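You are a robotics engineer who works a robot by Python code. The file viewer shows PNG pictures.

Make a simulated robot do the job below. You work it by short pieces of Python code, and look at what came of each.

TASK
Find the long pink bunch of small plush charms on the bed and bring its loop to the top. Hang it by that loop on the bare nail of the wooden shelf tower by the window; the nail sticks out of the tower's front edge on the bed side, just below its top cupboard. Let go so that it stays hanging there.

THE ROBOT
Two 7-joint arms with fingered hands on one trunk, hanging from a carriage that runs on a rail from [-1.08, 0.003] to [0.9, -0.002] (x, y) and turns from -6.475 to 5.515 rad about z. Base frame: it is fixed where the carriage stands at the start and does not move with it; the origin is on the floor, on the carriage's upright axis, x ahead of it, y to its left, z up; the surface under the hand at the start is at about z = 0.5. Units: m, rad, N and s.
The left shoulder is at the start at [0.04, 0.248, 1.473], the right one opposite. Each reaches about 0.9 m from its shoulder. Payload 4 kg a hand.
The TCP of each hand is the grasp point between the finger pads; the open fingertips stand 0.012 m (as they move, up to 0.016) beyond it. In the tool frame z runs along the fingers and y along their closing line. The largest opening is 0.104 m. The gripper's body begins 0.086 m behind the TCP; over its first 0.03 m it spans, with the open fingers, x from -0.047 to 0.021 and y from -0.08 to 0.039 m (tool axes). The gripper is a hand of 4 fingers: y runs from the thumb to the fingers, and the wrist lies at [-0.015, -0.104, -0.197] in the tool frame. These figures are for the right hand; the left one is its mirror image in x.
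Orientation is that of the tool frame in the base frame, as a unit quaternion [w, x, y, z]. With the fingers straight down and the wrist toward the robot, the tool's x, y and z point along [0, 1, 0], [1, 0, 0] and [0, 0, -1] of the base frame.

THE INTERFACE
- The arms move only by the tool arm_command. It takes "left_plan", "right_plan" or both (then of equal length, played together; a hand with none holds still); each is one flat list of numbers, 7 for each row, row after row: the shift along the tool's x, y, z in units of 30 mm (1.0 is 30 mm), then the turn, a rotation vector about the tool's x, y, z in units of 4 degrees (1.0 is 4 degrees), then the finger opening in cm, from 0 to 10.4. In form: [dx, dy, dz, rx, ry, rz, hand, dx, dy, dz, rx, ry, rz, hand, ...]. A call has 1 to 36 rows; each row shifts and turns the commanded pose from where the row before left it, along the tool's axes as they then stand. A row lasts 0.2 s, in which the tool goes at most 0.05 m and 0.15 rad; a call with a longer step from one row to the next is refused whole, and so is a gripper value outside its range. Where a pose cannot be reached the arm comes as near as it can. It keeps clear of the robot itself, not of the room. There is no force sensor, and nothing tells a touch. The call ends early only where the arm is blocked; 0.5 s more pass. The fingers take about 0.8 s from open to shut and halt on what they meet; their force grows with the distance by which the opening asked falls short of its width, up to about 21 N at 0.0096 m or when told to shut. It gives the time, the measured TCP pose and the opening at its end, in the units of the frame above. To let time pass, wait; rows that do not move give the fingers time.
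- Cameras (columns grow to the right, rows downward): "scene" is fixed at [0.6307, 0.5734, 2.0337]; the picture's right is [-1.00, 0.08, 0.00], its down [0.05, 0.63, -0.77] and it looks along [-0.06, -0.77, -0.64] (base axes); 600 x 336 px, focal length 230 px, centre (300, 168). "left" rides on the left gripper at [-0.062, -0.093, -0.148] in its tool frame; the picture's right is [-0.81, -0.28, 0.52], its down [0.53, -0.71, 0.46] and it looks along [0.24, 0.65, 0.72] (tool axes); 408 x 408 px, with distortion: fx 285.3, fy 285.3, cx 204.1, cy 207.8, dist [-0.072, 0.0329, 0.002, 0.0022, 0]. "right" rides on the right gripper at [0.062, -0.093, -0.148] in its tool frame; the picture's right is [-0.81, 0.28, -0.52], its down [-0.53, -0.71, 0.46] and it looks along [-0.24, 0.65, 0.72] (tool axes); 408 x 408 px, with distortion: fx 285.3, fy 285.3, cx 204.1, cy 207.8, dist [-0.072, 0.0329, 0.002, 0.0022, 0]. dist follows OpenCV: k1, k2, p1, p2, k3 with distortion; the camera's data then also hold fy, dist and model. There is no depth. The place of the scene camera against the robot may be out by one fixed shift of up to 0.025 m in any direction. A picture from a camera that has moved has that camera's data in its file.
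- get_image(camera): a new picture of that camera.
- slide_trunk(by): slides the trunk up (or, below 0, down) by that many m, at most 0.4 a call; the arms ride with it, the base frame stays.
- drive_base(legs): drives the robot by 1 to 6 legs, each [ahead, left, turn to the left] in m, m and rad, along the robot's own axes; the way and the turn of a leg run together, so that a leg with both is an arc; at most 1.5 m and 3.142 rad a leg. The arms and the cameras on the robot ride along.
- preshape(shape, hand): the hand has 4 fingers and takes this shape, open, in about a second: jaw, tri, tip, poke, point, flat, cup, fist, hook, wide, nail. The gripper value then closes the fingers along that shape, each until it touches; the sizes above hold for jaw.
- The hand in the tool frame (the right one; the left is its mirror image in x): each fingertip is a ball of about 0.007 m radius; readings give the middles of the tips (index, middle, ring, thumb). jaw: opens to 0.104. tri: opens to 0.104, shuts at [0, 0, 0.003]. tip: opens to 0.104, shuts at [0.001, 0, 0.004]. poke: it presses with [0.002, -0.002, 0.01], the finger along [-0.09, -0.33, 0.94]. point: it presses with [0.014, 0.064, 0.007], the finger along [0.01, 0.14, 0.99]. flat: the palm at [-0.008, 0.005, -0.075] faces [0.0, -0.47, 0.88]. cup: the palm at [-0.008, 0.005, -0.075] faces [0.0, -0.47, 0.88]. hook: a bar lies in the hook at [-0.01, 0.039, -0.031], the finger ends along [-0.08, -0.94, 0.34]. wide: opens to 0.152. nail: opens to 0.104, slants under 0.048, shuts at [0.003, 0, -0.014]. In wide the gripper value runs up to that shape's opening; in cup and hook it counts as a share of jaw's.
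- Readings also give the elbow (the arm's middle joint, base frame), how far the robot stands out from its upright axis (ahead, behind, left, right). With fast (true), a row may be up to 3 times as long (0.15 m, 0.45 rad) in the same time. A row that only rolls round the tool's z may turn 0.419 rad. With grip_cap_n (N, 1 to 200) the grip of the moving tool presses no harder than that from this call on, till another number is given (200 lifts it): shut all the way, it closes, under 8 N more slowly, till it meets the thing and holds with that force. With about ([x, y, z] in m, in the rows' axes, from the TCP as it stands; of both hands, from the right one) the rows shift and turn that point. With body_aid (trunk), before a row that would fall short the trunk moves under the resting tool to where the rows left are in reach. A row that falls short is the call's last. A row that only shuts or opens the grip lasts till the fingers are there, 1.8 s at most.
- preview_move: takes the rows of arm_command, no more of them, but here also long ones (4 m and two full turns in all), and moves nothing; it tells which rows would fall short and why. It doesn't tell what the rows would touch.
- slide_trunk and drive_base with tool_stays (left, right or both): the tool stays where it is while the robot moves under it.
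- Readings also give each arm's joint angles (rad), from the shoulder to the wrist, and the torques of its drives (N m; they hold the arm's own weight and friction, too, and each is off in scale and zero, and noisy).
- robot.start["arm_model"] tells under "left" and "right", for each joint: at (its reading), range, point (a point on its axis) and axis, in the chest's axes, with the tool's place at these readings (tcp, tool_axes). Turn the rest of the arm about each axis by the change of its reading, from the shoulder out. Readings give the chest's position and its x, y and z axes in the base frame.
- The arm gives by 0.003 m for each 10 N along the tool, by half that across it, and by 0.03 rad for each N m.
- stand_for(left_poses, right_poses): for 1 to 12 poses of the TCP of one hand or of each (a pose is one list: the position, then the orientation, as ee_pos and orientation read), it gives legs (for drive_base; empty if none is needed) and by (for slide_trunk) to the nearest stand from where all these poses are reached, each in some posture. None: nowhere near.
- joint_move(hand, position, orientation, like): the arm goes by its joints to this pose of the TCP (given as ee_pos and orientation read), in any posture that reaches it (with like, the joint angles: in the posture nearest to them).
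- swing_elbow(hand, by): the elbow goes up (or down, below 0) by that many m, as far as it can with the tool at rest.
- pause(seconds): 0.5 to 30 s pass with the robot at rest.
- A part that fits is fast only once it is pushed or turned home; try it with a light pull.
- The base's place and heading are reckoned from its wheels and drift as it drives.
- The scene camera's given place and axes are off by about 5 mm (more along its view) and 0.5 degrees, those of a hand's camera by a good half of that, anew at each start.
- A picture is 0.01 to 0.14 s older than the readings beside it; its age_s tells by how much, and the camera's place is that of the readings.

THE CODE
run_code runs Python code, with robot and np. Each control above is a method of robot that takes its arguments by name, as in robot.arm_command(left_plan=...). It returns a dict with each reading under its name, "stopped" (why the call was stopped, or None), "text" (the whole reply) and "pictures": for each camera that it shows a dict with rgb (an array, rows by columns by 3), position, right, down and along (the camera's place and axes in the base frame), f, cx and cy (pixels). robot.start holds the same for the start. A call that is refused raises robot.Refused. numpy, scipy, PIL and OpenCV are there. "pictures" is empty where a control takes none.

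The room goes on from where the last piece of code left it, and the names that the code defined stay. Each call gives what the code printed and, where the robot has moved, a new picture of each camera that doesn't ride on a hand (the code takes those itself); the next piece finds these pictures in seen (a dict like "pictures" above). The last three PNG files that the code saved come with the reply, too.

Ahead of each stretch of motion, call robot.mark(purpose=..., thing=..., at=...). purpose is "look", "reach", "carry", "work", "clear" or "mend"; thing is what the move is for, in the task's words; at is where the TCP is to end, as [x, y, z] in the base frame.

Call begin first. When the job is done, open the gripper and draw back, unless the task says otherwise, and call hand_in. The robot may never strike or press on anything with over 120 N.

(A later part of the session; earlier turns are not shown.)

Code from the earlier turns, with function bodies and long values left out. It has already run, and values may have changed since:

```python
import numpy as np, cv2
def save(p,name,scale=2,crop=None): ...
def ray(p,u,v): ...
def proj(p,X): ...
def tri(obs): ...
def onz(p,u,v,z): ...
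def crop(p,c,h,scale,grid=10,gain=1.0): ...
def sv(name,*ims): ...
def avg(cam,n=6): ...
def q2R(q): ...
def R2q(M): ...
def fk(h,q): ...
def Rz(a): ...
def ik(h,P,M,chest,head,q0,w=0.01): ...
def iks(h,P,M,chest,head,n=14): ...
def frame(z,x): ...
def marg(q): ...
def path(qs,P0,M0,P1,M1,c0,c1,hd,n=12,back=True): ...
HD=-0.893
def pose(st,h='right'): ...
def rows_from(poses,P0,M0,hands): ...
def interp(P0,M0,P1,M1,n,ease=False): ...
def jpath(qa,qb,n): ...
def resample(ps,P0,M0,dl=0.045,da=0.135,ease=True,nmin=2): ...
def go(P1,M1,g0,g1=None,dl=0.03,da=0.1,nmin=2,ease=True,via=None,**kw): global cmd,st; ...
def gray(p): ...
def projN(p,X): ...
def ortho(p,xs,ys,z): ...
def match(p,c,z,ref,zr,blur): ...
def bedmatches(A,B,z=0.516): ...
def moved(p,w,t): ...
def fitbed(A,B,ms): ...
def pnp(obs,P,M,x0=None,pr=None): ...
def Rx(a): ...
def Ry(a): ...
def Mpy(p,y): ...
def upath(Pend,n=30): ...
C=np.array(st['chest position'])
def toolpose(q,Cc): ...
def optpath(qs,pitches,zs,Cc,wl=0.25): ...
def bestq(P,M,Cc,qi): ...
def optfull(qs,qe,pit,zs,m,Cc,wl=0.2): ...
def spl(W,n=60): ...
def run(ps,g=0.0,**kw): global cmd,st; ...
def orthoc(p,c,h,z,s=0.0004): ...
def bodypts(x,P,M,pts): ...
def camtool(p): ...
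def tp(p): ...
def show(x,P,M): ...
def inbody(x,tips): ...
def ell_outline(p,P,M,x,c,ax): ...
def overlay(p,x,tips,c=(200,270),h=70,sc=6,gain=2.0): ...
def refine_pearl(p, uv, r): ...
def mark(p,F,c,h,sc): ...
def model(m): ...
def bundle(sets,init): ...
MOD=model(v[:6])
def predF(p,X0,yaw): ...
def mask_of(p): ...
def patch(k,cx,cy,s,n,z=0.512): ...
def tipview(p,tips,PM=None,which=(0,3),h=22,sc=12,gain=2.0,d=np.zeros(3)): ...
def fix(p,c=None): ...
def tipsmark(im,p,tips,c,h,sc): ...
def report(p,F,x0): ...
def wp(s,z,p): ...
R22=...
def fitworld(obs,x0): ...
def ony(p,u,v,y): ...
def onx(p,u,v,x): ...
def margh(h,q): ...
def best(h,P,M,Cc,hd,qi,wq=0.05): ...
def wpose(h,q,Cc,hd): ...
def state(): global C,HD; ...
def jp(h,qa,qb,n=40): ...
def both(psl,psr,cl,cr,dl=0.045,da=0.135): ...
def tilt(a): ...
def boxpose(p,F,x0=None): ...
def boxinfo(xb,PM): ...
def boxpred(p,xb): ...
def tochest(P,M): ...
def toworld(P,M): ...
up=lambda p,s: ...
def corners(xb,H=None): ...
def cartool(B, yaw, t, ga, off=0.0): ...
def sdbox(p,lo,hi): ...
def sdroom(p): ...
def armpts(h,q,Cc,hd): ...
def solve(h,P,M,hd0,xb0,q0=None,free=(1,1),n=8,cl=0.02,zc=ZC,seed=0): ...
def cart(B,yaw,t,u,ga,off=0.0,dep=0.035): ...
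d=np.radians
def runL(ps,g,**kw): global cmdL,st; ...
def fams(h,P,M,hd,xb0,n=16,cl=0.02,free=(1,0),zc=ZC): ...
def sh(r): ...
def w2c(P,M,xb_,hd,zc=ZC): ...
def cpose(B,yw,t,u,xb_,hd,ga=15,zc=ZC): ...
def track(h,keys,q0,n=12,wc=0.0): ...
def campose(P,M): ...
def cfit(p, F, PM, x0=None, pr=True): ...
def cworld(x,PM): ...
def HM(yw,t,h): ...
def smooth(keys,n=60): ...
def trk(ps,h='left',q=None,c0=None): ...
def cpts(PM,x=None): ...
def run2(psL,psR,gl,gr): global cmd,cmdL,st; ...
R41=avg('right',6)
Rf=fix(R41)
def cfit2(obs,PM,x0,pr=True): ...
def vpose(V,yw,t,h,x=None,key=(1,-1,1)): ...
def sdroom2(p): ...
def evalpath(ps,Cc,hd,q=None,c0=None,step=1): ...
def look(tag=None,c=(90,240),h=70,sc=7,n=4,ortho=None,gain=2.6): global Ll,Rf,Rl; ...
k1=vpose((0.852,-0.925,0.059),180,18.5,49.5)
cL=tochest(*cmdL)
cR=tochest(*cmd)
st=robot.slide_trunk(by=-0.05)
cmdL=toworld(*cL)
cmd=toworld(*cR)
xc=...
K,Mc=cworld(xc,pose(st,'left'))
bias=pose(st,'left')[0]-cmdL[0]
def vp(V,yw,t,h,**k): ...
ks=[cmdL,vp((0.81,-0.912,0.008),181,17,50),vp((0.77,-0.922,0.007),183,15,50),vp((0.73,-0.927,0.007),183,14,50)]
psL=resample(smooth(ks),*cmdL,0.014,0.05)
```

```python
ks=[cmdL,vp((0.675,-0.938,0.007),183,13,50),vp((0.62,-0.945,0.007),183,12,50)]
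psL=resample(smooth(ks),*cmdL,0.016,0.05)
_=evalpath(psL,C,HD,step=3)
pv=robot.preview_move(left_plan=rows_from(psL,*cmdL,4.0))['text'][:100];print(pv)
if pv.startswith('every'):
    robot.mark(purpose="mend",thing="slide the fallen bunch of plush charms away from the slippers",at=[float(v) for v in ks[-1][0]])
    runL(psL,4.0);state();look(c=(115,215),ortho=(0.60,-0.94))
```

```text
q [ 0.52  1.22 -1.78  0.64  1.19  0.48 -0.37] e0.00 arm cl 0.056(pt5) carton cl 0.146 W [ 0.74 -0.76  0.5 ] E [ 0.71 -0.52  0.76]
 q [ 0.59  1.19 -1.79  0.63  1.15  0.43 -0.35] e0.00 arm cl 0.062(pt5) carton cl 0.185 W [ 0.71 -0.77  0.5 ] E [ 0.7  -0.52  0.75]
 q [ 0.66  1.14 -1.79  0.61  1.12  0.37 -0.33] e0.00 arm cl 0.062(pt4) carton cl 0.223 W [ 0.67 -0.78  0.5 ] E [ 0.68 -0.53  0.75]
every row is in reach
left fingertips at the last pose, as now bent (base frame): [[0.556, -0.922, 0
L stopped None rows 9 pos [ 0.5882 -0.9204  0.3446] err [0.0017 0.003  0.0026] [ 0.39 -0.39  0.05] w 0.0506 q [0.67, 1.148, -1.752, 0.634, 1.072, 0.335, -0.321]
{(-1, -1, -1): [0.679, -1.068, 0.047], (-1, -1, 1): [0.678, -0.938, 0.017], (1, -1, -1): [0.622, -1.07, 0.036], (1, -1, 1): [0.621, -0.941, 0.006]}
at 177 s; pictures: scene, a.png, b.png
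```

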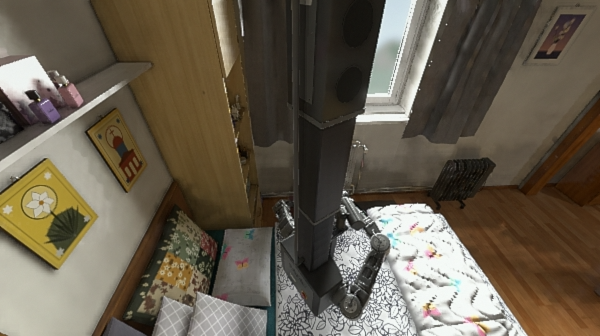

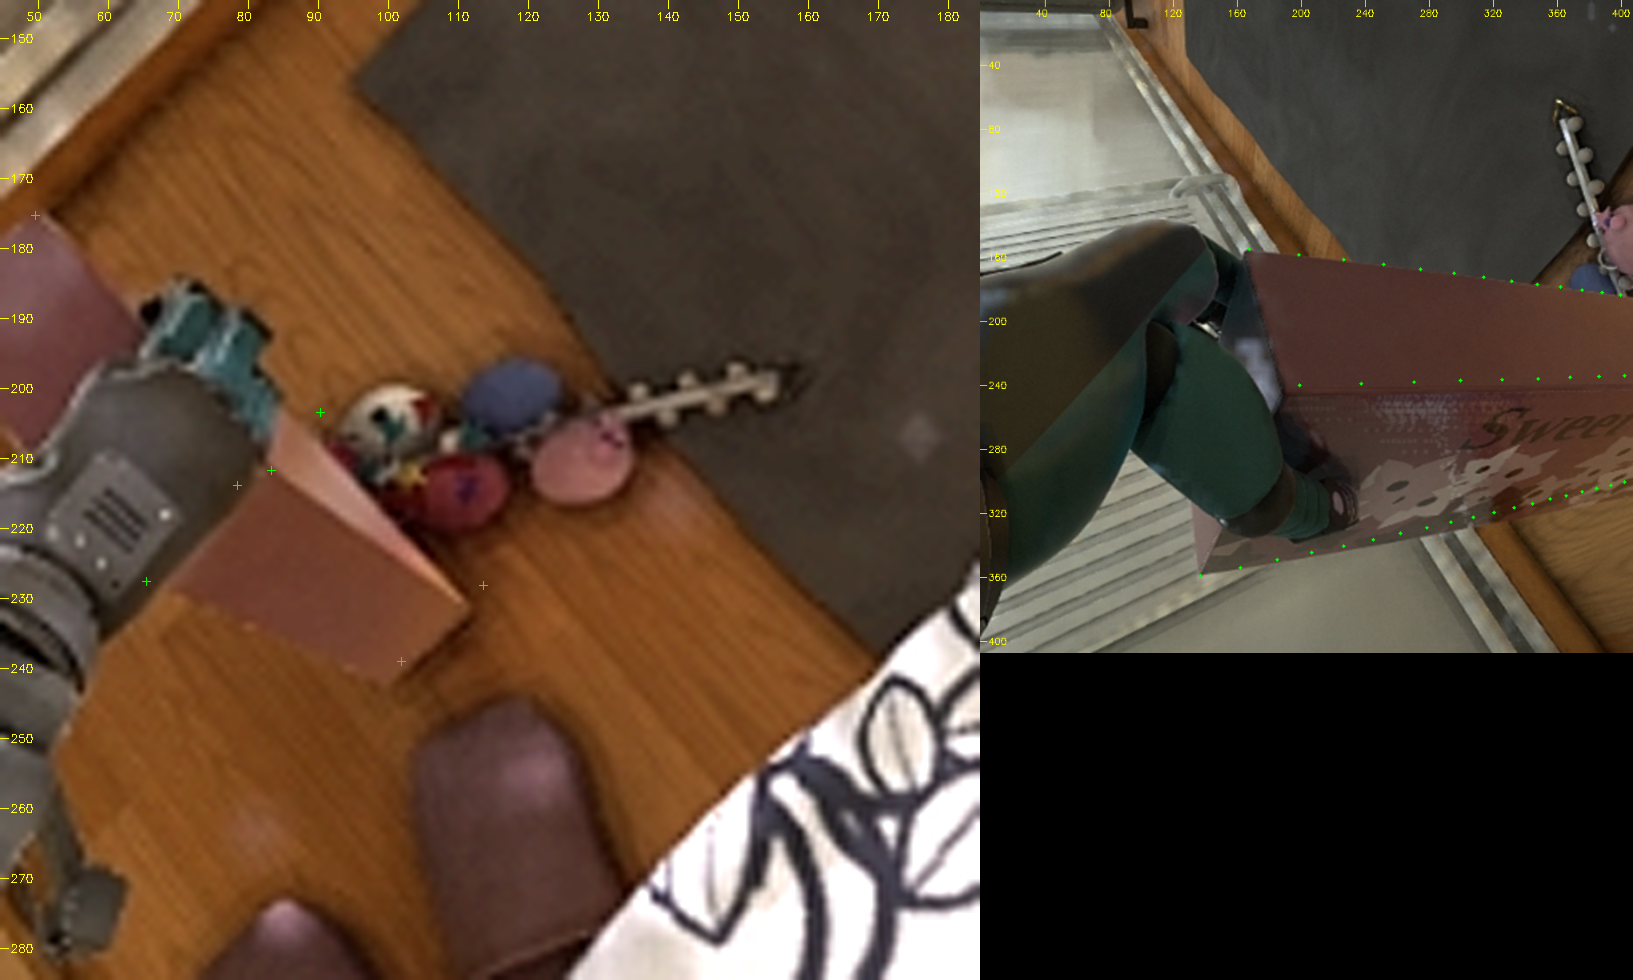

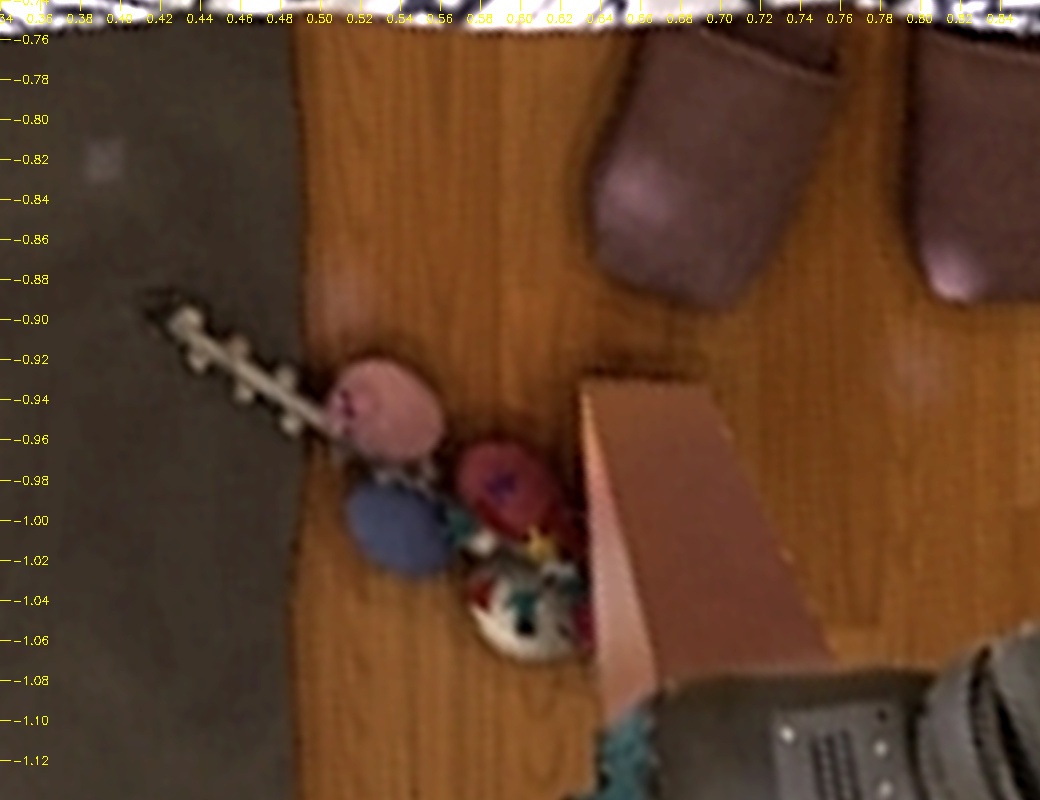

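```python
Ll=avg('left',8)
sv('a.png',crop(Ll,(350,130),60,9,grid=10,gain=2.0))
sv('b.png',crop(R22,(150,260),40,12,grid=10,gain=2.5))
print(Ll['position'])
xc2=cfit2([(Ll,{(1,1,1):(166,156.5),(-1,1,1):(193,245.5),(-1,1,-1):(138.5,358)},0.5),(Rf,{(1,-1,1):(111.8,231.5),(-1,-1,1):(100,242)},1)],pose(st,'left'),xc)
K,Mc=cworld(xc2,pose(st,'left'));print({k:v.round(3).tolist() for k,v in K.items() if k[1]==-1})
```

```text
[ 0.6602 -0.763   0.4128]
depth 0.0354 off -0.0111 ga 37.5 rx 0.1 rz 0.7 y -0.0014 res [ 0.3  0.4  0.1 -0.1 -0.7  0.1  0.4  0.2  0.2  0.2]
{(-1, -1, -1): [0.689, -1.062, 0.048], (-1, -1, 1): [0.69, -0.931, 0.021], (1, -1, -1): [0.632, -1.064, 0.035], (1, -1, 1): [0.633, -0.933, 0.008]}
at 177 s; pictures: a.png, b.png
```

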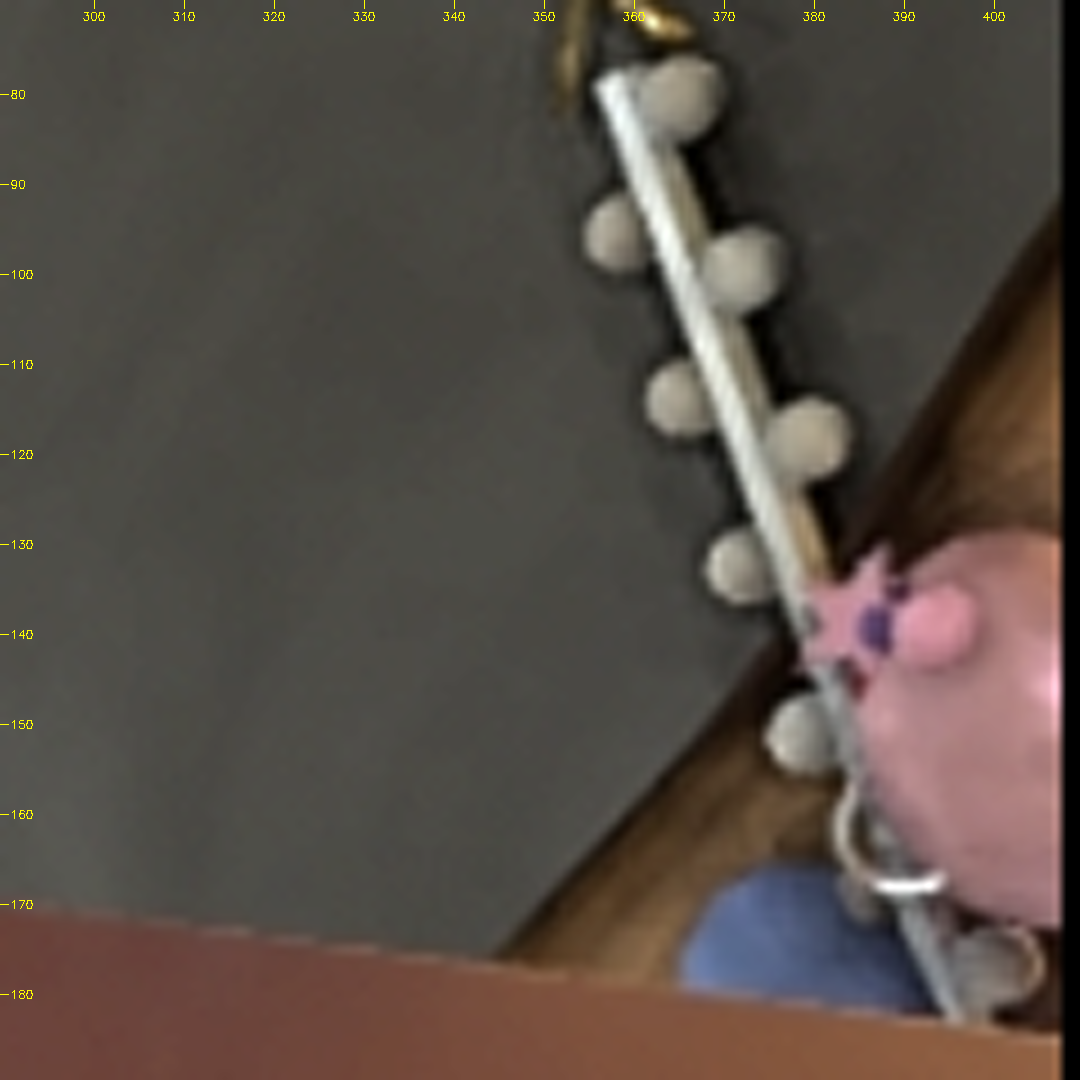

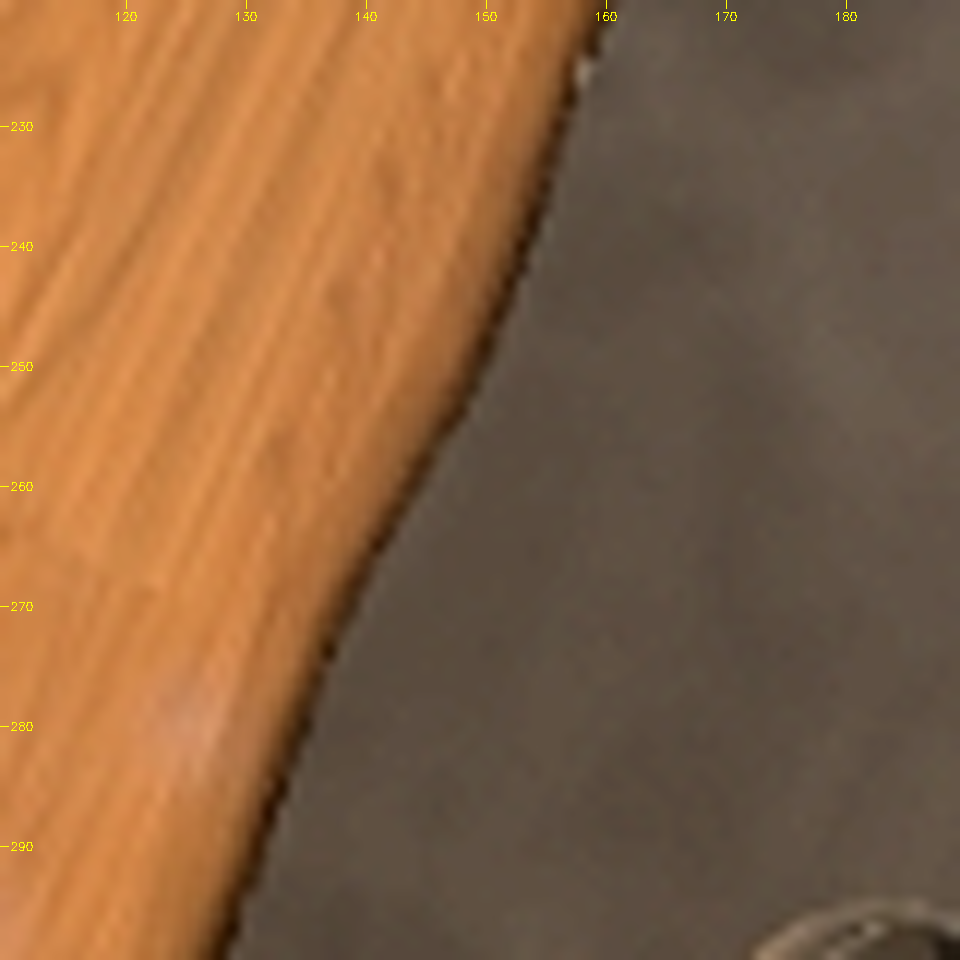

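```python
xc=xc2
def mvL(dP,n=None,M=None,dl=0.012):
    k=(cmdL[0]+np.array(dP,float),cmdL[1] if M is None else M)
    ps=resample(interp(*cmdL,*k,20),*cmdL,dl,0.06);runL(ps,4.0);state()
robot.mark(purpose="mend",thing="slide the fallen bunch of plush charms along the floor toward the foot of the bed",at=[float(v) for v in cmdL[0]+[-0.04,0.008,0]])
mvL([-0.04,0.008,0.0]);look(c=(120,210),ortho=(0.55,-0.94))
```

```text
L stopped None rows 6 pos [ 0.549  -0.9146  0.3455] err [0.0025 0.0008 0.0035] [ 0.22 -0.94  0.02] w 0.0506 q [0.719, 1.141, -1.721, 0.716, 1.203, 0.234, -0.508]
{(-1, -1, -1): [0.653, -1.057, 0.05], (-1, -1, 1): [0.654, -0.926, 0.023], (1, -1, -1): [0.596, -1.059, 0.037], (1, -1, 1): [0.597, -0.929, 0.009]}
at 180 s; pictures: scene, a.png, b.png
```

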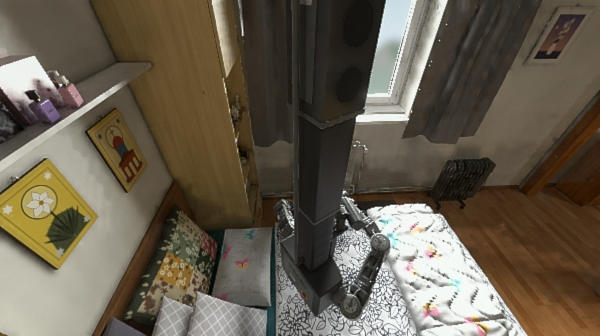

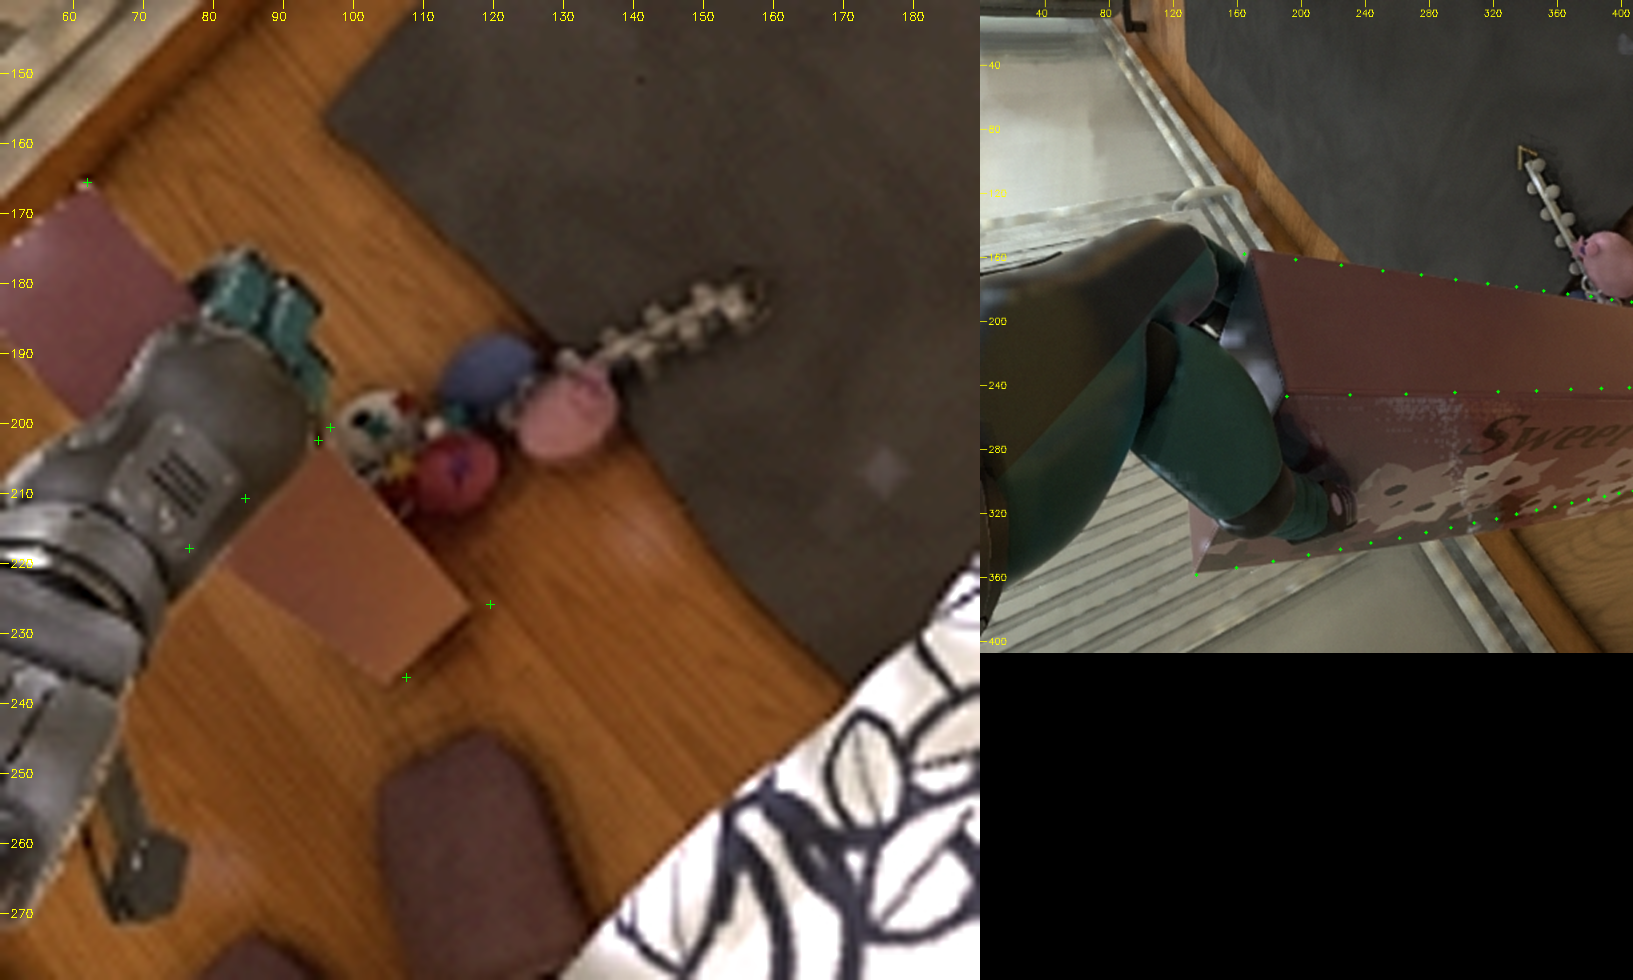

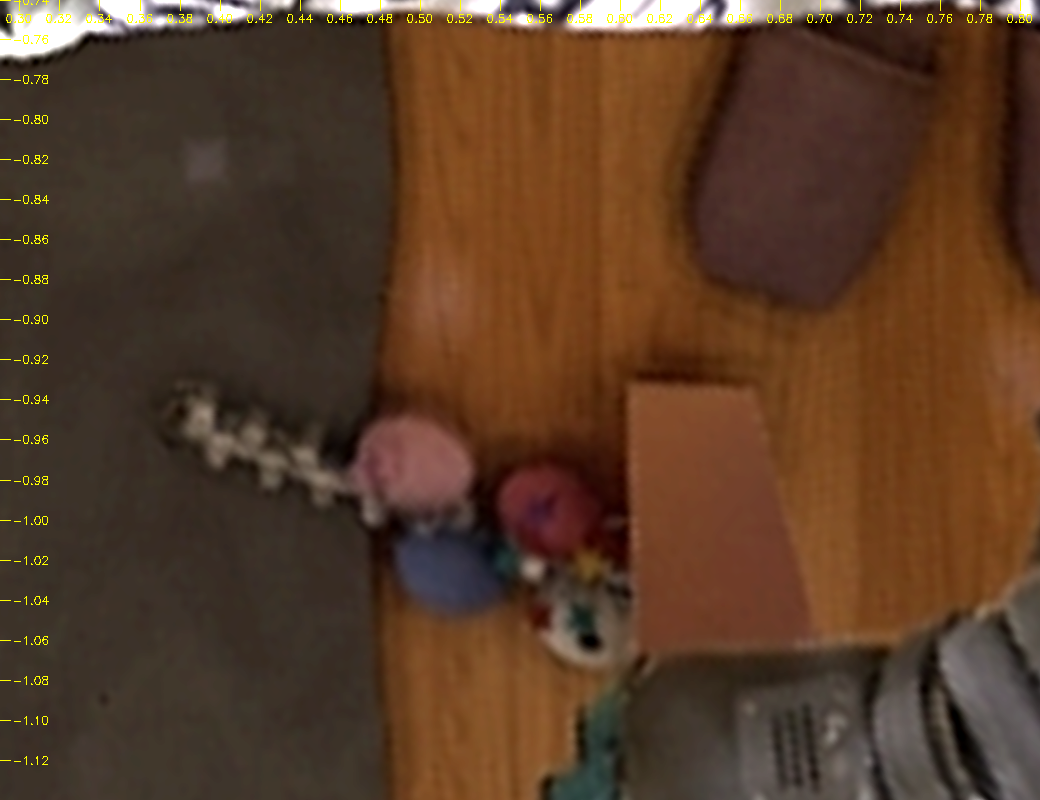

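```python
Ll=avg('left',8);Rl=avg('right',10);Rf=fix(Rl);L50,R50=Ll,Rf
sv('a.png',crop(Ll,(358,138),50,10,grid=10,gain=2.0))
sv('b.png',crop(Rl,(130,195),40,13,grid=10,gain=2.6))
print(st['left_joint torques'])
```

```text
[12.21, 14.91, 6.62, -3.49, 0.43, 1.68, 0.29]
at 180 s; pictures: a.png, b.png
```

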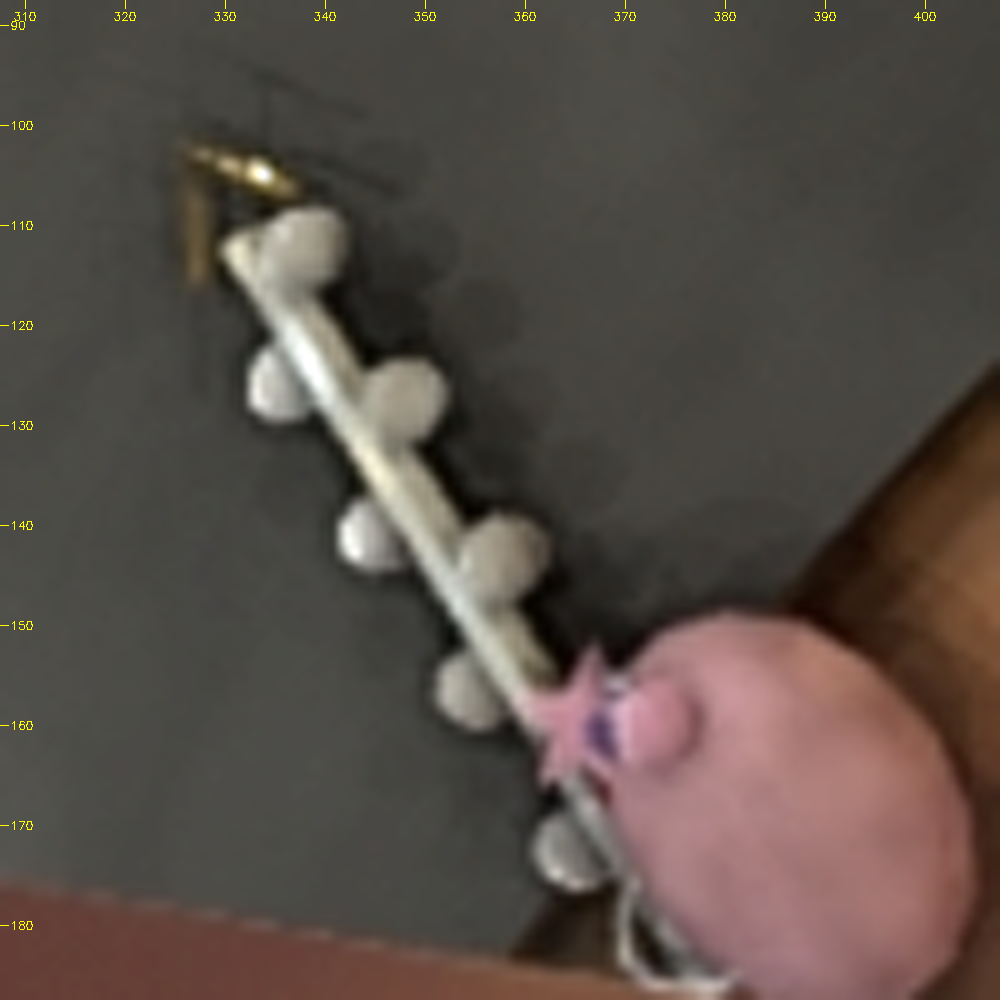

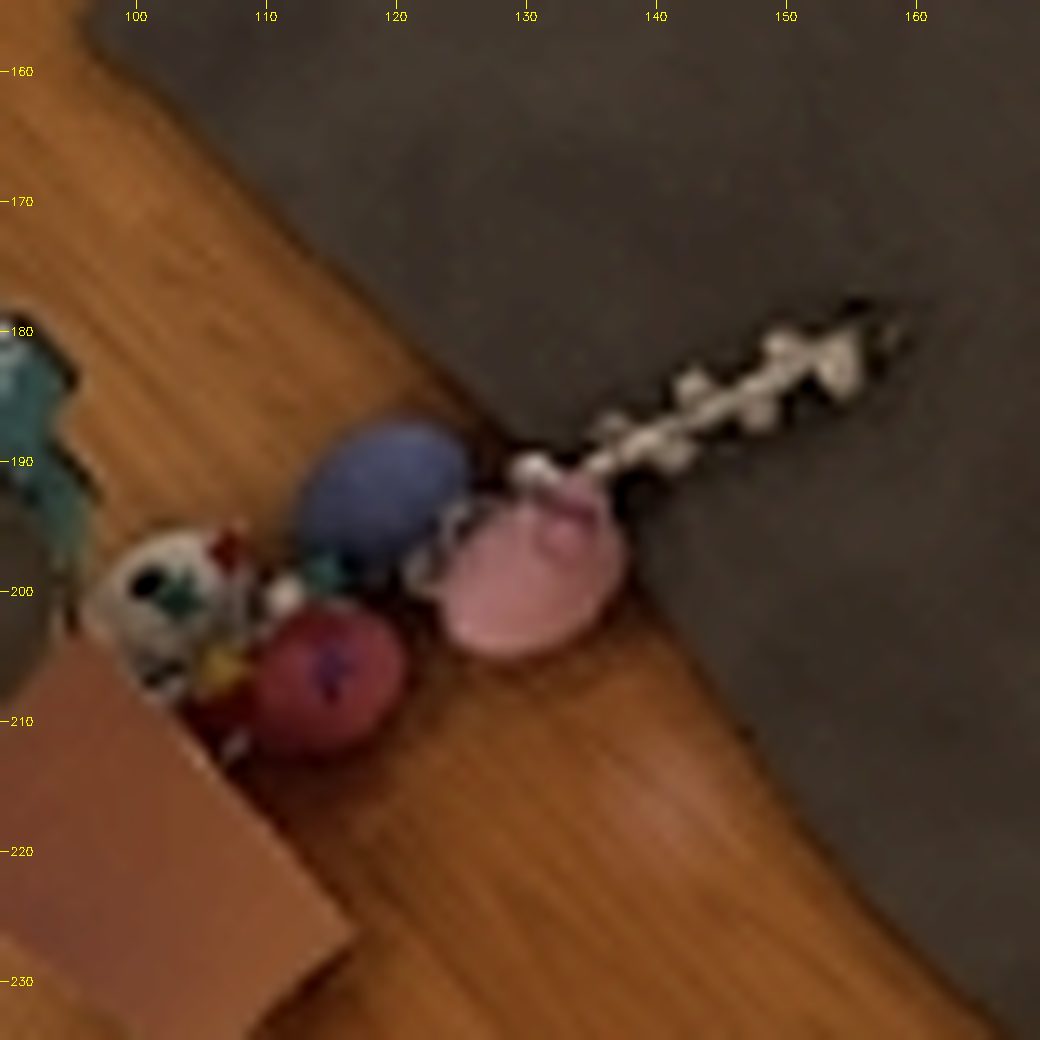

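```python
for nm,a,b in[('b1',(337.5,112.5),(154.3,183)),('b2',(336,126),(150,181.3)),('b3',(348,127),(148,186)),('b4',(345,141),(142.8,184.3)),('b5',(357.7,143),(141.5,189.5)),('pinkball',(372.5,159.5),(133,196.3)),('pink',(387,170),(130.5,199))]:
    print(nm,*tri([(L50,*a),(R50,*b)]))
print('rug corner',tri([(L50,128,45),(R50,96,156.5)]))
print(MOD)
sv('a.png',crop(L50,(140,50),40,8,grid=10,gain=2.0),crop(R50,(100,160),20,16,grid=10,gain=2.6))
# rug edge in ortho before/after
def rugedge(p,z=0.008):
    out=[]
    for y in np.arange(-0.78,-1.21,-0.04):
        xs=np.arange(0.42,0.54,0.001);uv=projN(p,np.c_[xs,np.full(len(xs),y),np.full(len(xs),z)]).astype(np.float32)
        v=cv2.remap(p['rgb'],uv[:,0][None],uv[:,1][None],cv2.INTER_LINEAR)[0].astype(float);r=v[:,0]-v[:,2]
        th=(r[:15].mean()+r[-15:].mean())/2;i=np.argmax(r>th);out.append(round(float(xs[i]),3))
    return out
print(rugedge(fix(R41)));print(rugedge(R50))
```

```text
b1 [ 0.3896 -0.946   0.0214] [0.0016, 0.0016]
b2 [ 0.3971 -0.9654  0.0186] [0.0013, 0.0013]
b3 [ 0.4148 -0.9565  0.0179] [0.0023, 0.0023]
b4 [ 0.4244 -0.9749  0.0215] [0.0024, 0.0024]
b5 [ 0.4418 -0.9659  0.0181] [0.0016, 0.0016]
pinkball [ 0.4804 -0.9621  0.0348] [0.0013, 0.0013]
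pink [ 0.4978 -0.9727  0.0132] [0.0015, 0.0015]
rug corner (array([ 0.4197, -0.8718,  0.3802]), [0.0506, 0.0506])
{'apex': array([0.018, 0.   , 0.   ]), 'e1': array([0.001, 0.011, 0.   ]), 'e2': array([ 0.001, -0.011,  0.   ]), 'b1': array([-0.007 , -0.0072, -0.0005]), 'b2': array([-0.0208,  0.0072, -0.0005]), 'b3': array([-0.0345, -0.0072, -0.0005]), 'b4': array([-0.0483,  0.0072, -0.0005]), 'b5': array([-0.0621, -0.0072, -0.0005]), 'b6': array([-0.0758,  0.0072, -0.0005]), 'stem': array([0., 0., 0.]), 'pink': array([-0.1125, -0.0228,  0.    ]), 'blue': array([-0.15 ,  0.022,  0.   ]), 'red': array([-0.186 , -0.0228,  0.    ]), 'white': array([-0.2225,  0.021 ,  0.    ]), 'mag': array([-0.26 , -0.002,  0.   ])}
[0.493, 0.501, 0.498, 0.499, 0.5, 0.498, 0.493, 0.491, 0.492, 0.493, 0.493]
[0.488, 0.491, 0.49, 0.486, 0.489, 0.472, 0.42, 0.479, 0.485, 0.488, 0.489]
at 180 s; pictures: a.png
```

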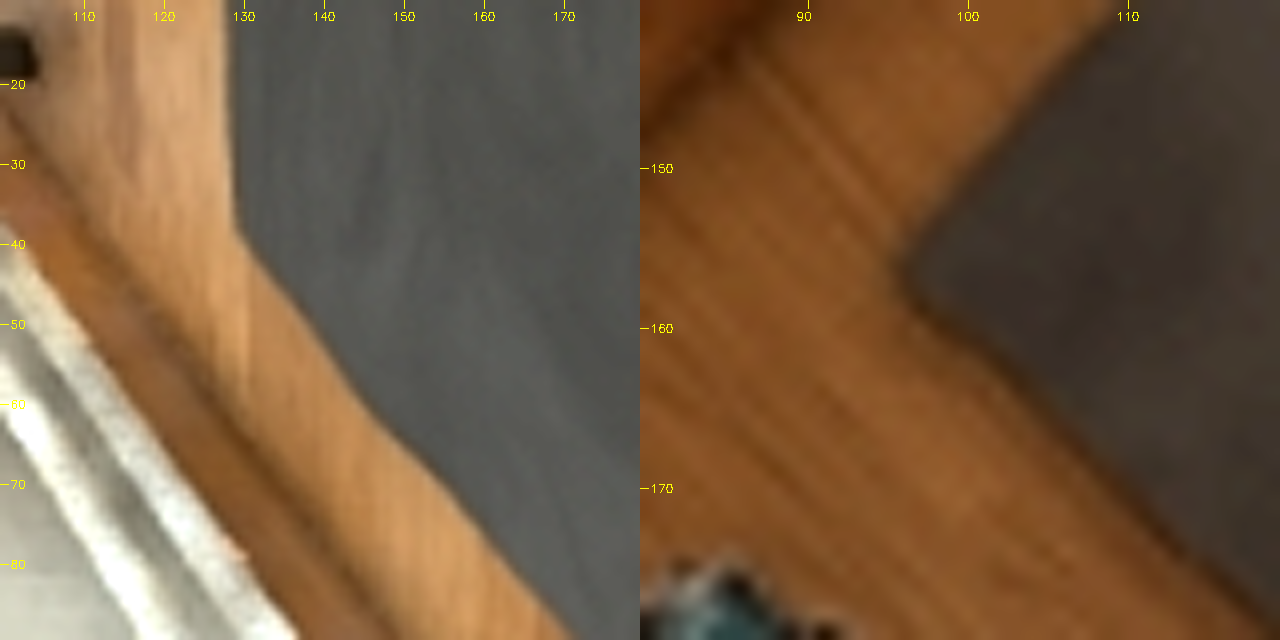

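```python
xr=xc.copy()
def rake(E,yw,t,h,key=(-1,-1,-1),u=-4):
    x=xc.copy();x[2]=d(h-u);x[3]=0;x[4]=0
    return vpose(E,yw,t,h,x=x,key=key),x
for hd,xb_ in((-2.6,0.52),(-2.6,0.42),(-2.8,0.45),(-2.98,0.48)):
  for t,h in((-24,5),(-29,5),(-29,20)):
    k,x=rake((0.548,-1.06,0.012),275,t,h)
    r=solve('left',*k,hd,xb_,q0=np.array([0.5,1.0,-1.6,0.4,0.3,0.3,1.5]),n=3,free=(0,0),cl=0.012,zc=0.878)
    print(hd,xb_,t,h,sh(r))
K,_=cworld(x,k);print({a:v.round(3).tolist() for a,v in K.items() if a[1]==-1})
```

```text
-2.6 0.52 -24 5 e1.64 cl0.021 mg0.17 xb0.52 q[0.72, 0.69, -1.04, 0.21, -0.15, -0.47, 1.89] W[0.47, -0.77, 0.48]
-2.6 0.52 -29 5 e0.80 cl0.003 mg0.32 xb0.52 q[0.88, 0.71, -2.25, 0.38, 0.48, -0.61, 2.39] W[0.47, -0.74, 0.45]
-2.6 0.52 -29 20 e2.61 cl-0.000 mg0.24 xb0.52 q[0.87, 0.63, -2.11, 0.28, 0.64, -0.77, 1.97] W[0.43, -0.73, 0.46]
-2.6 0.42 -24 5 e0.32 cl0.024 mg0.23 xb0.42 q[0.62, 0.84, -1.33, 0.27, -0.02, -0.38, 2.12] W[0.47, -0.78, 0.47]
-2.6 0.42 -29 5 e0.25 cl0.008 mg-0.17 xb0.42 q[0.68, 0.7, 0.68, -0.14, -2.52, -0.41, 2.57] W[0.46, -0.74, 0.44]
-2.6 0.42 -29 20 e0.86 cl0.002 mg0.32 xb0.42 q[0.82, 0.77, -2.24, 0.37, 0.64, -0.71, 2.14] W[0.42, -0.74, 0.45]
-2.8 0.45 -24 5 e0.00 cl0.012 mg0.48 xb0.45 q[0.61, 0.58, 1.95, 0.52, -1.94, 0.03, 0.9] W[0.47, -0.78, 0.47]
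-2.8 0.45 -29 5 e0.00 cl0.016 mg0.46 xb0.45 q[0.36, 1.12, -1.44, 0.7, -0.01, -0.69, 2.54] W[0.46, -0.74, 0.44]
-2.8 0.45 -29 20 e0.13 cl0.010 mg0.35 xb0.45 q[0.72, 0.94, -2.22, 0.5, 0.67, -0.75, 2.28] W[0.41, -0.75, 0.44]
-2.98 0.48 -24 5 e0.01 cl0.012 mg0.38 xb0.48 q[0.51, 0.66, 2.19, 0.58, 0.74, -0.08, -1.83] W[0.47, -0.78, 0.47]
-2.98 0.48 -29 5 e0.48 cl0.001 mg-0.13 xb0.48 q[0.76, 0.73, 2.7, 0.76, 0.93, -0.4, -2.65] W[0.46, -0.74, 0.45]
-2.98 0.48 -29 20 e0.00 cl0.012 mg0.53 xb0.48 q[0.3, 1.09, -1.53, 0.57, 0.43, -0.8, 2.25] W[0.41, -0.75, 0.44]
{(-1, -1, -1): [0.548, -1.06, 0.012], (-1, -1, 1): [0.415, -1.067, 0.02], (1, -1, -1): [0.552, -1.111, 0.04], (1, -1, 1): [0.42, -1.118, 0.048]}
at 180 s; pictures: none, as the robot has not moved
```

```python
robot.mark(purpose="mend",thing="bring the carton round behind the fallen bunch of plush charms to rake it toward the bed",at=[0.48,-0.95,0.38])
k1=(cmdL[0]+[0.012,0,0.012],cmdL[1]);k2=(cmdL[0]+[0.04,0.01,0.075],HM(190,8,44))
psL=resample(smooth([cmdL,k1,k2]),*cmdL,0.025,0.06)
_=evalpath(psL,C,HD,step=2)
runL(psL,4.0);state()
def drive(xb_,hd_,**kw):
    global st,cmd,cmdL
    cL=tochest(*cmdL);cR=tochest(*cmd);x_,y_,h0=st['robot x, y, heading'];dx=xb_-x_;legs=[]
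    if abs(hd_-h0)>0.004: legs.append([0,0,hd_-h0])
    else: hd_=h0
    if abs(dx)>0.002: legs.append([dx*np.cos(hd_),-dx*np.sin(hd_),0])
    st=robot.drive_base(legs=legs,**kw);state();cmdL=toworld(*cL);cmd=toworld(*cR)
    print('drive',st['stopped'],st['robot x, y, heading'],C,pose(st,'left')[0]-cmdL[0],st['time'])
drive(0.45,-2.8)
look(c=(90,215),h=80,sc=6,ortho=(0.50,-0.94))
```

```text
q [ 0.71  1.15 -1.73  0.71  1.2   0.26 -0.49] e0.00 arm cl 0.065(pt5) carton cl 0.218 W [ 0.62 -0.77  0.5 ] E [ 0.67 -0.53  0.75]
 q [ 0.73  1.29 -1.7   0.88  1.24  0.21 -0.51] e0.00 arm cl 0.087(pt5) carton cl 0.216 W [ 0.64 -0.77  0.54] E [ 0.71 -0.53  0.79]
 q [ 0.75  1.42 -1.65  1.05  1.31  0.13 -0.53] e0.00 arm cl 0.083(pt9) carton cl 0.210 W [ 0.65 -0.77  0.57] E [ 0.73 -0.53  0.82]
L stopped None rows 6 pos [ 0.5878 -0.9034  0.4189] err [0.0013 0.002  0.0019] [ 0.06  0.18 -0.26] w 0.0502 q [0.728, 1.459, -1.604, 1.096, 1.314, 0.11, -0.532]
drive None [0.446, 0.0008, -2.804] [0.448  0.0002 0.879 ] [0.0037 0.0027 0.002 ] 184.5
{(-1, -1, -1): [0.404, -1.014, 0.102], (-1, -1, 1): [0.411, -0.882, 0.088], (1, -1, -1): [0.346, -1.012, 0.094], (1, -1, 1): [0.353, -0.879, 0.08]}
at 185 s; pictures: scene, a.png, b.png
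```

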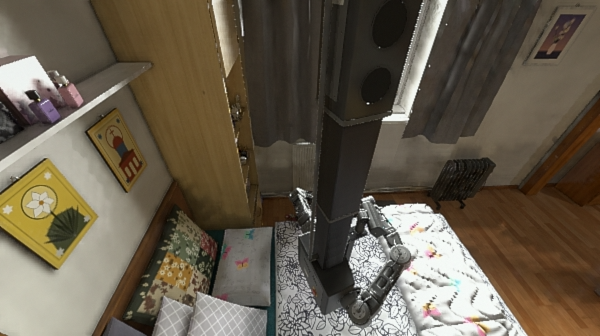

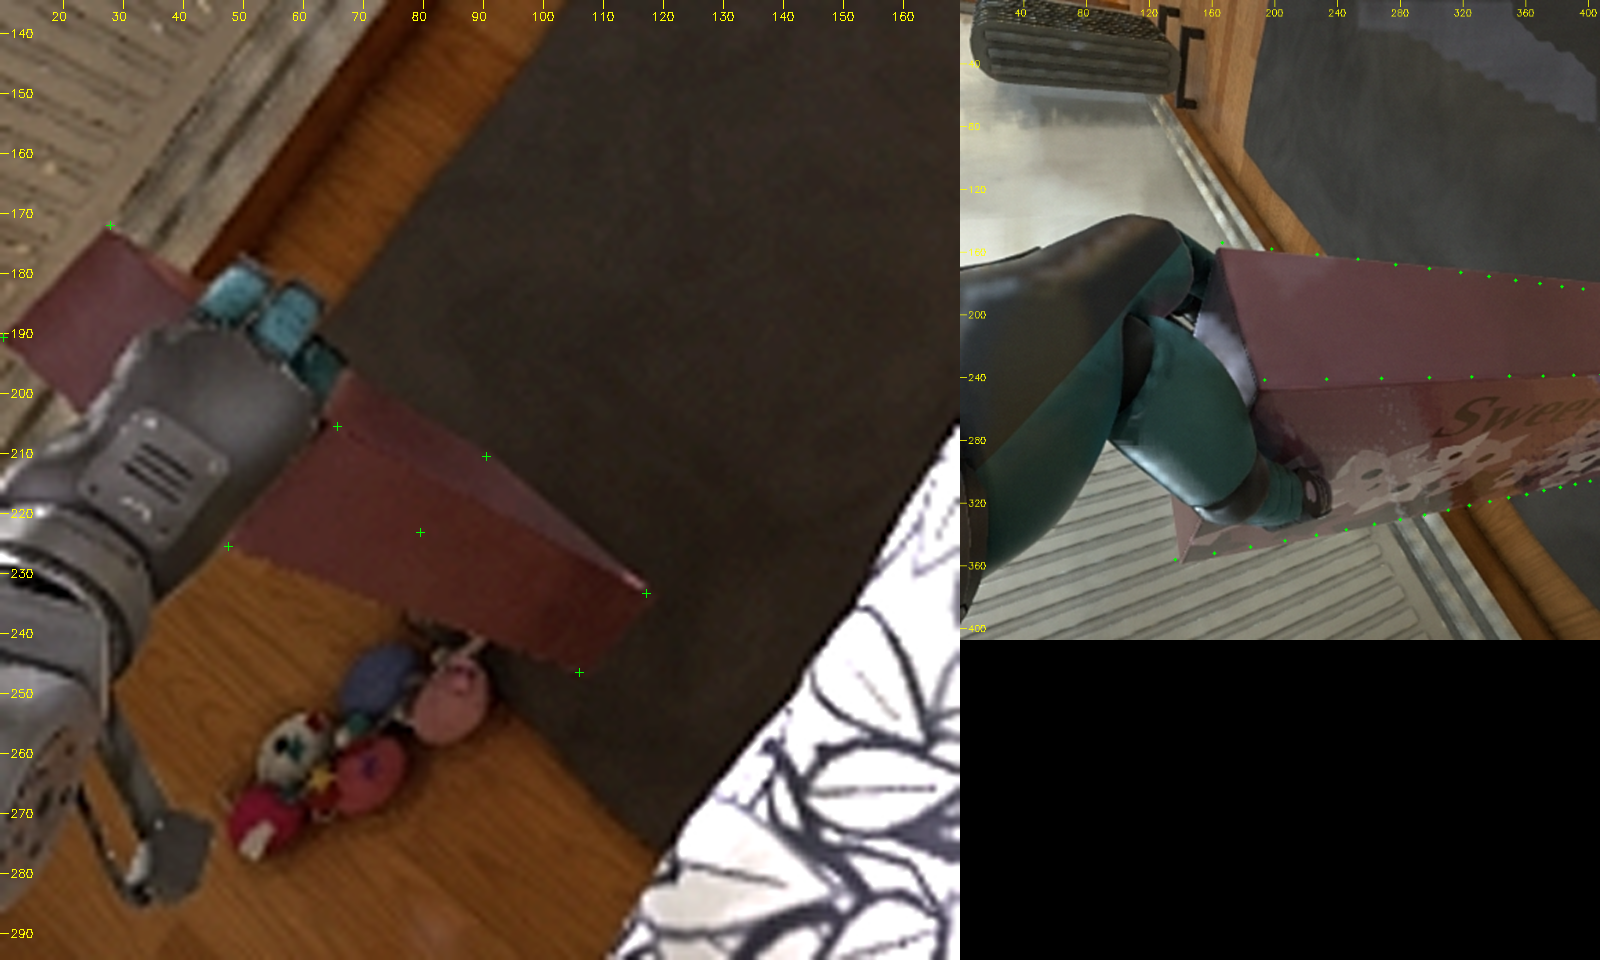

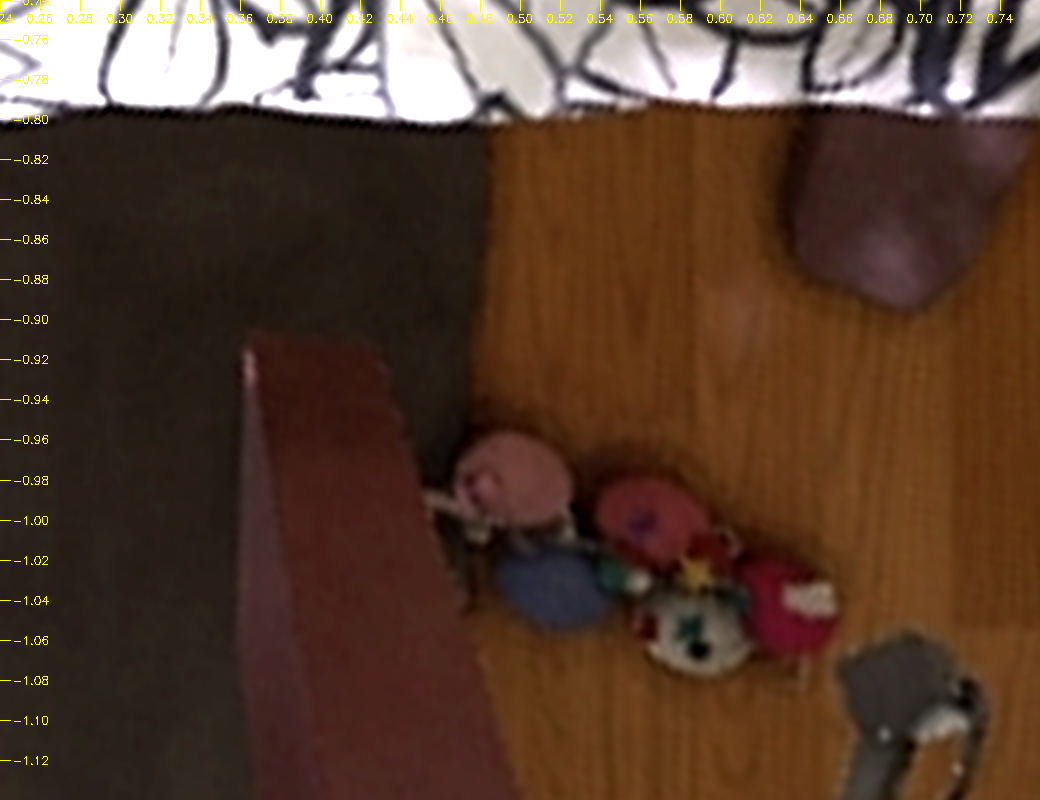

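```python
kh,xr=rake((0.548,-1.035,0.075),272,-21,3)
kd,_=rake((0.548,-1.068,0.013),272,-27,3)
ke,_=rake((0.50,-0.90,0.013),280,-8,3)
q0=np.array(st['left_joint angles'])
for qi in([0.36,1.2,-1.44,0.8,0,-0.6,2.3],[0.7,1.1,-2.0,0.8,0.6,-0.6,2.0]):
    qh,e=best('left',*kh,C,HD,qi,wq=0.3);print('qh',qh.round(2),round(e,2))
    psL=resample(jp('left',q0,qh)[:-1]+[kh],*cmdL,0.03,0.1)
    print(len(psL),'tcp z',min(p[0][2] for p in psL).round(3),'y range',min(p[0][1] for p in psL).round(3),max(p[0][1] for p in psL).round(3))
    o=evalpath(psL+[kd,ke],C,HD,step=3)
    print('  kd',o[-2][0].round(2),round(o[-2][1],2),'ke',o[-1][0].round(2),round(o[-1][1],2))
    print(robot.preview_move(left_plan=rows_from(psL+[kd,ke],*cmdL,4.0))['text'][:250])
```

```text
qh [ 0.37  1.44 -1.41  1.01  0.12 -0.54  2.39] 0.0
22 tcp z 0.371 y range -0.942 -0.883
 q [ 0.74  1.45 -1.62  1.09  1.28  0.1  -0.47] e0.00 arm cl 0.089(pt9) carton cl 0.204 W [ 0.42 -0.78  0.58] E [ 0.56 -0.56  0.83]
 q [ 0.75  1.46 -1.67  1.08  1.32  0.02 -0.25] e0.00 arm cl 0.077(pt9) carton cl 0.168 W [ 0.43 -0.78  0.58] E [ 0.56 -0.56  0.83]
 q [ 0.4   1.45 -1.29  1.07  1.03 -0.11  0.24] e0.00 arm cl 0.072(pt9) carton cl 0.122 W [ 0.44 -0.78  0.57] E [ 0.57 -0.56  0.82]
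 q [ 0.28  1.44 -1.18  1.06  0.82 -0.21  0.69] e0.00 arm cl 0.076(pt9) carton cl 0.117 W [ 0.45 -0.78  0.57] E [ 0.57 -0.56  0.82]
 q [ 0.19  1.44 -1.1   1.04  0.62 -0.3   1.14] e0.00 arm cl 0.089(pt9) carton cl 0.152 W [ 0.46 -0.78  0.56] E [ 0.58 -0.56  0.81]
 q [ 0.11  1.43 -1.03  1.03  0.43 -0.4   1.57] e0.00 arm cl 0.104(pt5) carton cl 0.223 W [ 0.47 -0.77  0.56] E [ 0.58 -0.55  0.81]
 q [ 0.03  1.43 -0.97  1.02  0.24 -0.48  2.  ] e0.00 arm cl 0.100(pt5) carton cl 0.247 W [ 0.48 -0.77  0.55] E [ 0.58 -0.55  0.81]
 q [-0.01  1.42 -0.94  1.01  0.11 -0.54  2.29] e0.00 arm cl 0.098(pt5) carton cl 0.259 W [ 0.49 -0.77  0.55] E [ 0.58 -0.55  0.81]
  kd [ 0.13  1.08 -0.93  0.61 -0.28 -0.52  2.46] 0.0 ke [ 0.16  1.32 -0.95  1.    0.57 -0.65  1.85] 0.0
every row is in reach
left fingertips at the last pose, as now bent (base frame): [[0.444, -0.922, 0.353], [0.461, -0.919, 0.355], [0.477, -0.916, 0.36], [0.439, -0.854, 0.344]]
qh [ 0.76  1.44 -1.88  1.01  0.13 -0.53  2.48] 0.01
22 tcp z 0.37 y range -0.942 -0.881
 q [ 0.74  1.45 -1.62  1.09  1.28  0.1  -0.46] e0.00 arm cl 0.089(pt9) carton cl 0.204 W [ 0.42 -0.78  0.58] E [ 0.56 -0.56  0.83]
 q [ 0.79  1.46 -1.71  1.08  1.27  0.02 -0.2 ] e0.00 arm cl 0.076(pt9) carton cl 0.166 W [ 0.43 -0.78  0.58] E [ 0.56 -0.56  0.83]
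 q [ 0.5   1.45 -1.41  1.07  1.05 -0.1   0.24] e0.00 arm cl 0.071(pt9) carton cl 0.118 W [ 0.44 -0.78  0.57] E [ 0.57 -0.56  0.82]
 q [ 0.38  1.45 -1.3   1.06  0.84 -0.21  0.7 ] e0.00 arm cl 0.075(pt9) carton cl 0.112 W [ 0.45 -0.77  0.57] E [ 0.57 -0.56  0.82]
 q [ 0.3   1.44 -1.23  1.04  0.64 -0.31  1.14] e0.00 arm cl 0.088(pt9) carton cl 0.149 W [ 0.46 -0.77  0.56] E [ 0.57 -0.56  0.82]
 q [ 0.22  1.44 -1.17  1.03  0.44 -0.4   1.59] e0.00 arm cl 0.104(pt5) carton cl 0.221 W [ 0.47 -0.77  0.56] E [ 0.58 -0.56  0.81]
 q [ 0.15  1.44 -1.12  1.02  0.25 -0.48  2.03] e0.00 arm cl 0.101(pt5) carton cl 0.246 W [ 0.48 -0.77  0.55] E [ 0.58 -0.55  0.81]
 q [ 0.11  1.43 -1.09  1.01  0.11 -0.54  2.33] e0.00 arm cl 0.099(pt5) carton cl 0.259 W [ 0.49 -0.77  0.55] E [ 0.58 -0.55  0.81]
  kd [ 0.19  1.1  -1.09  0.61 -0.23 -0.53  2.52] 0.0 ke [ 0.26  1.34 -1.1   1.    0.59 -0.63  1.89] 0.0
every row is in reach
left fingertips at the last pose, as now bent (base frame): [[0.444, -0.922, 0.353], [0.461, -0.919, 0.355], [0.477, -0.916, 0.36], [0.439, -0.854, 0.344]]
at 185 s; pictures: scene
```

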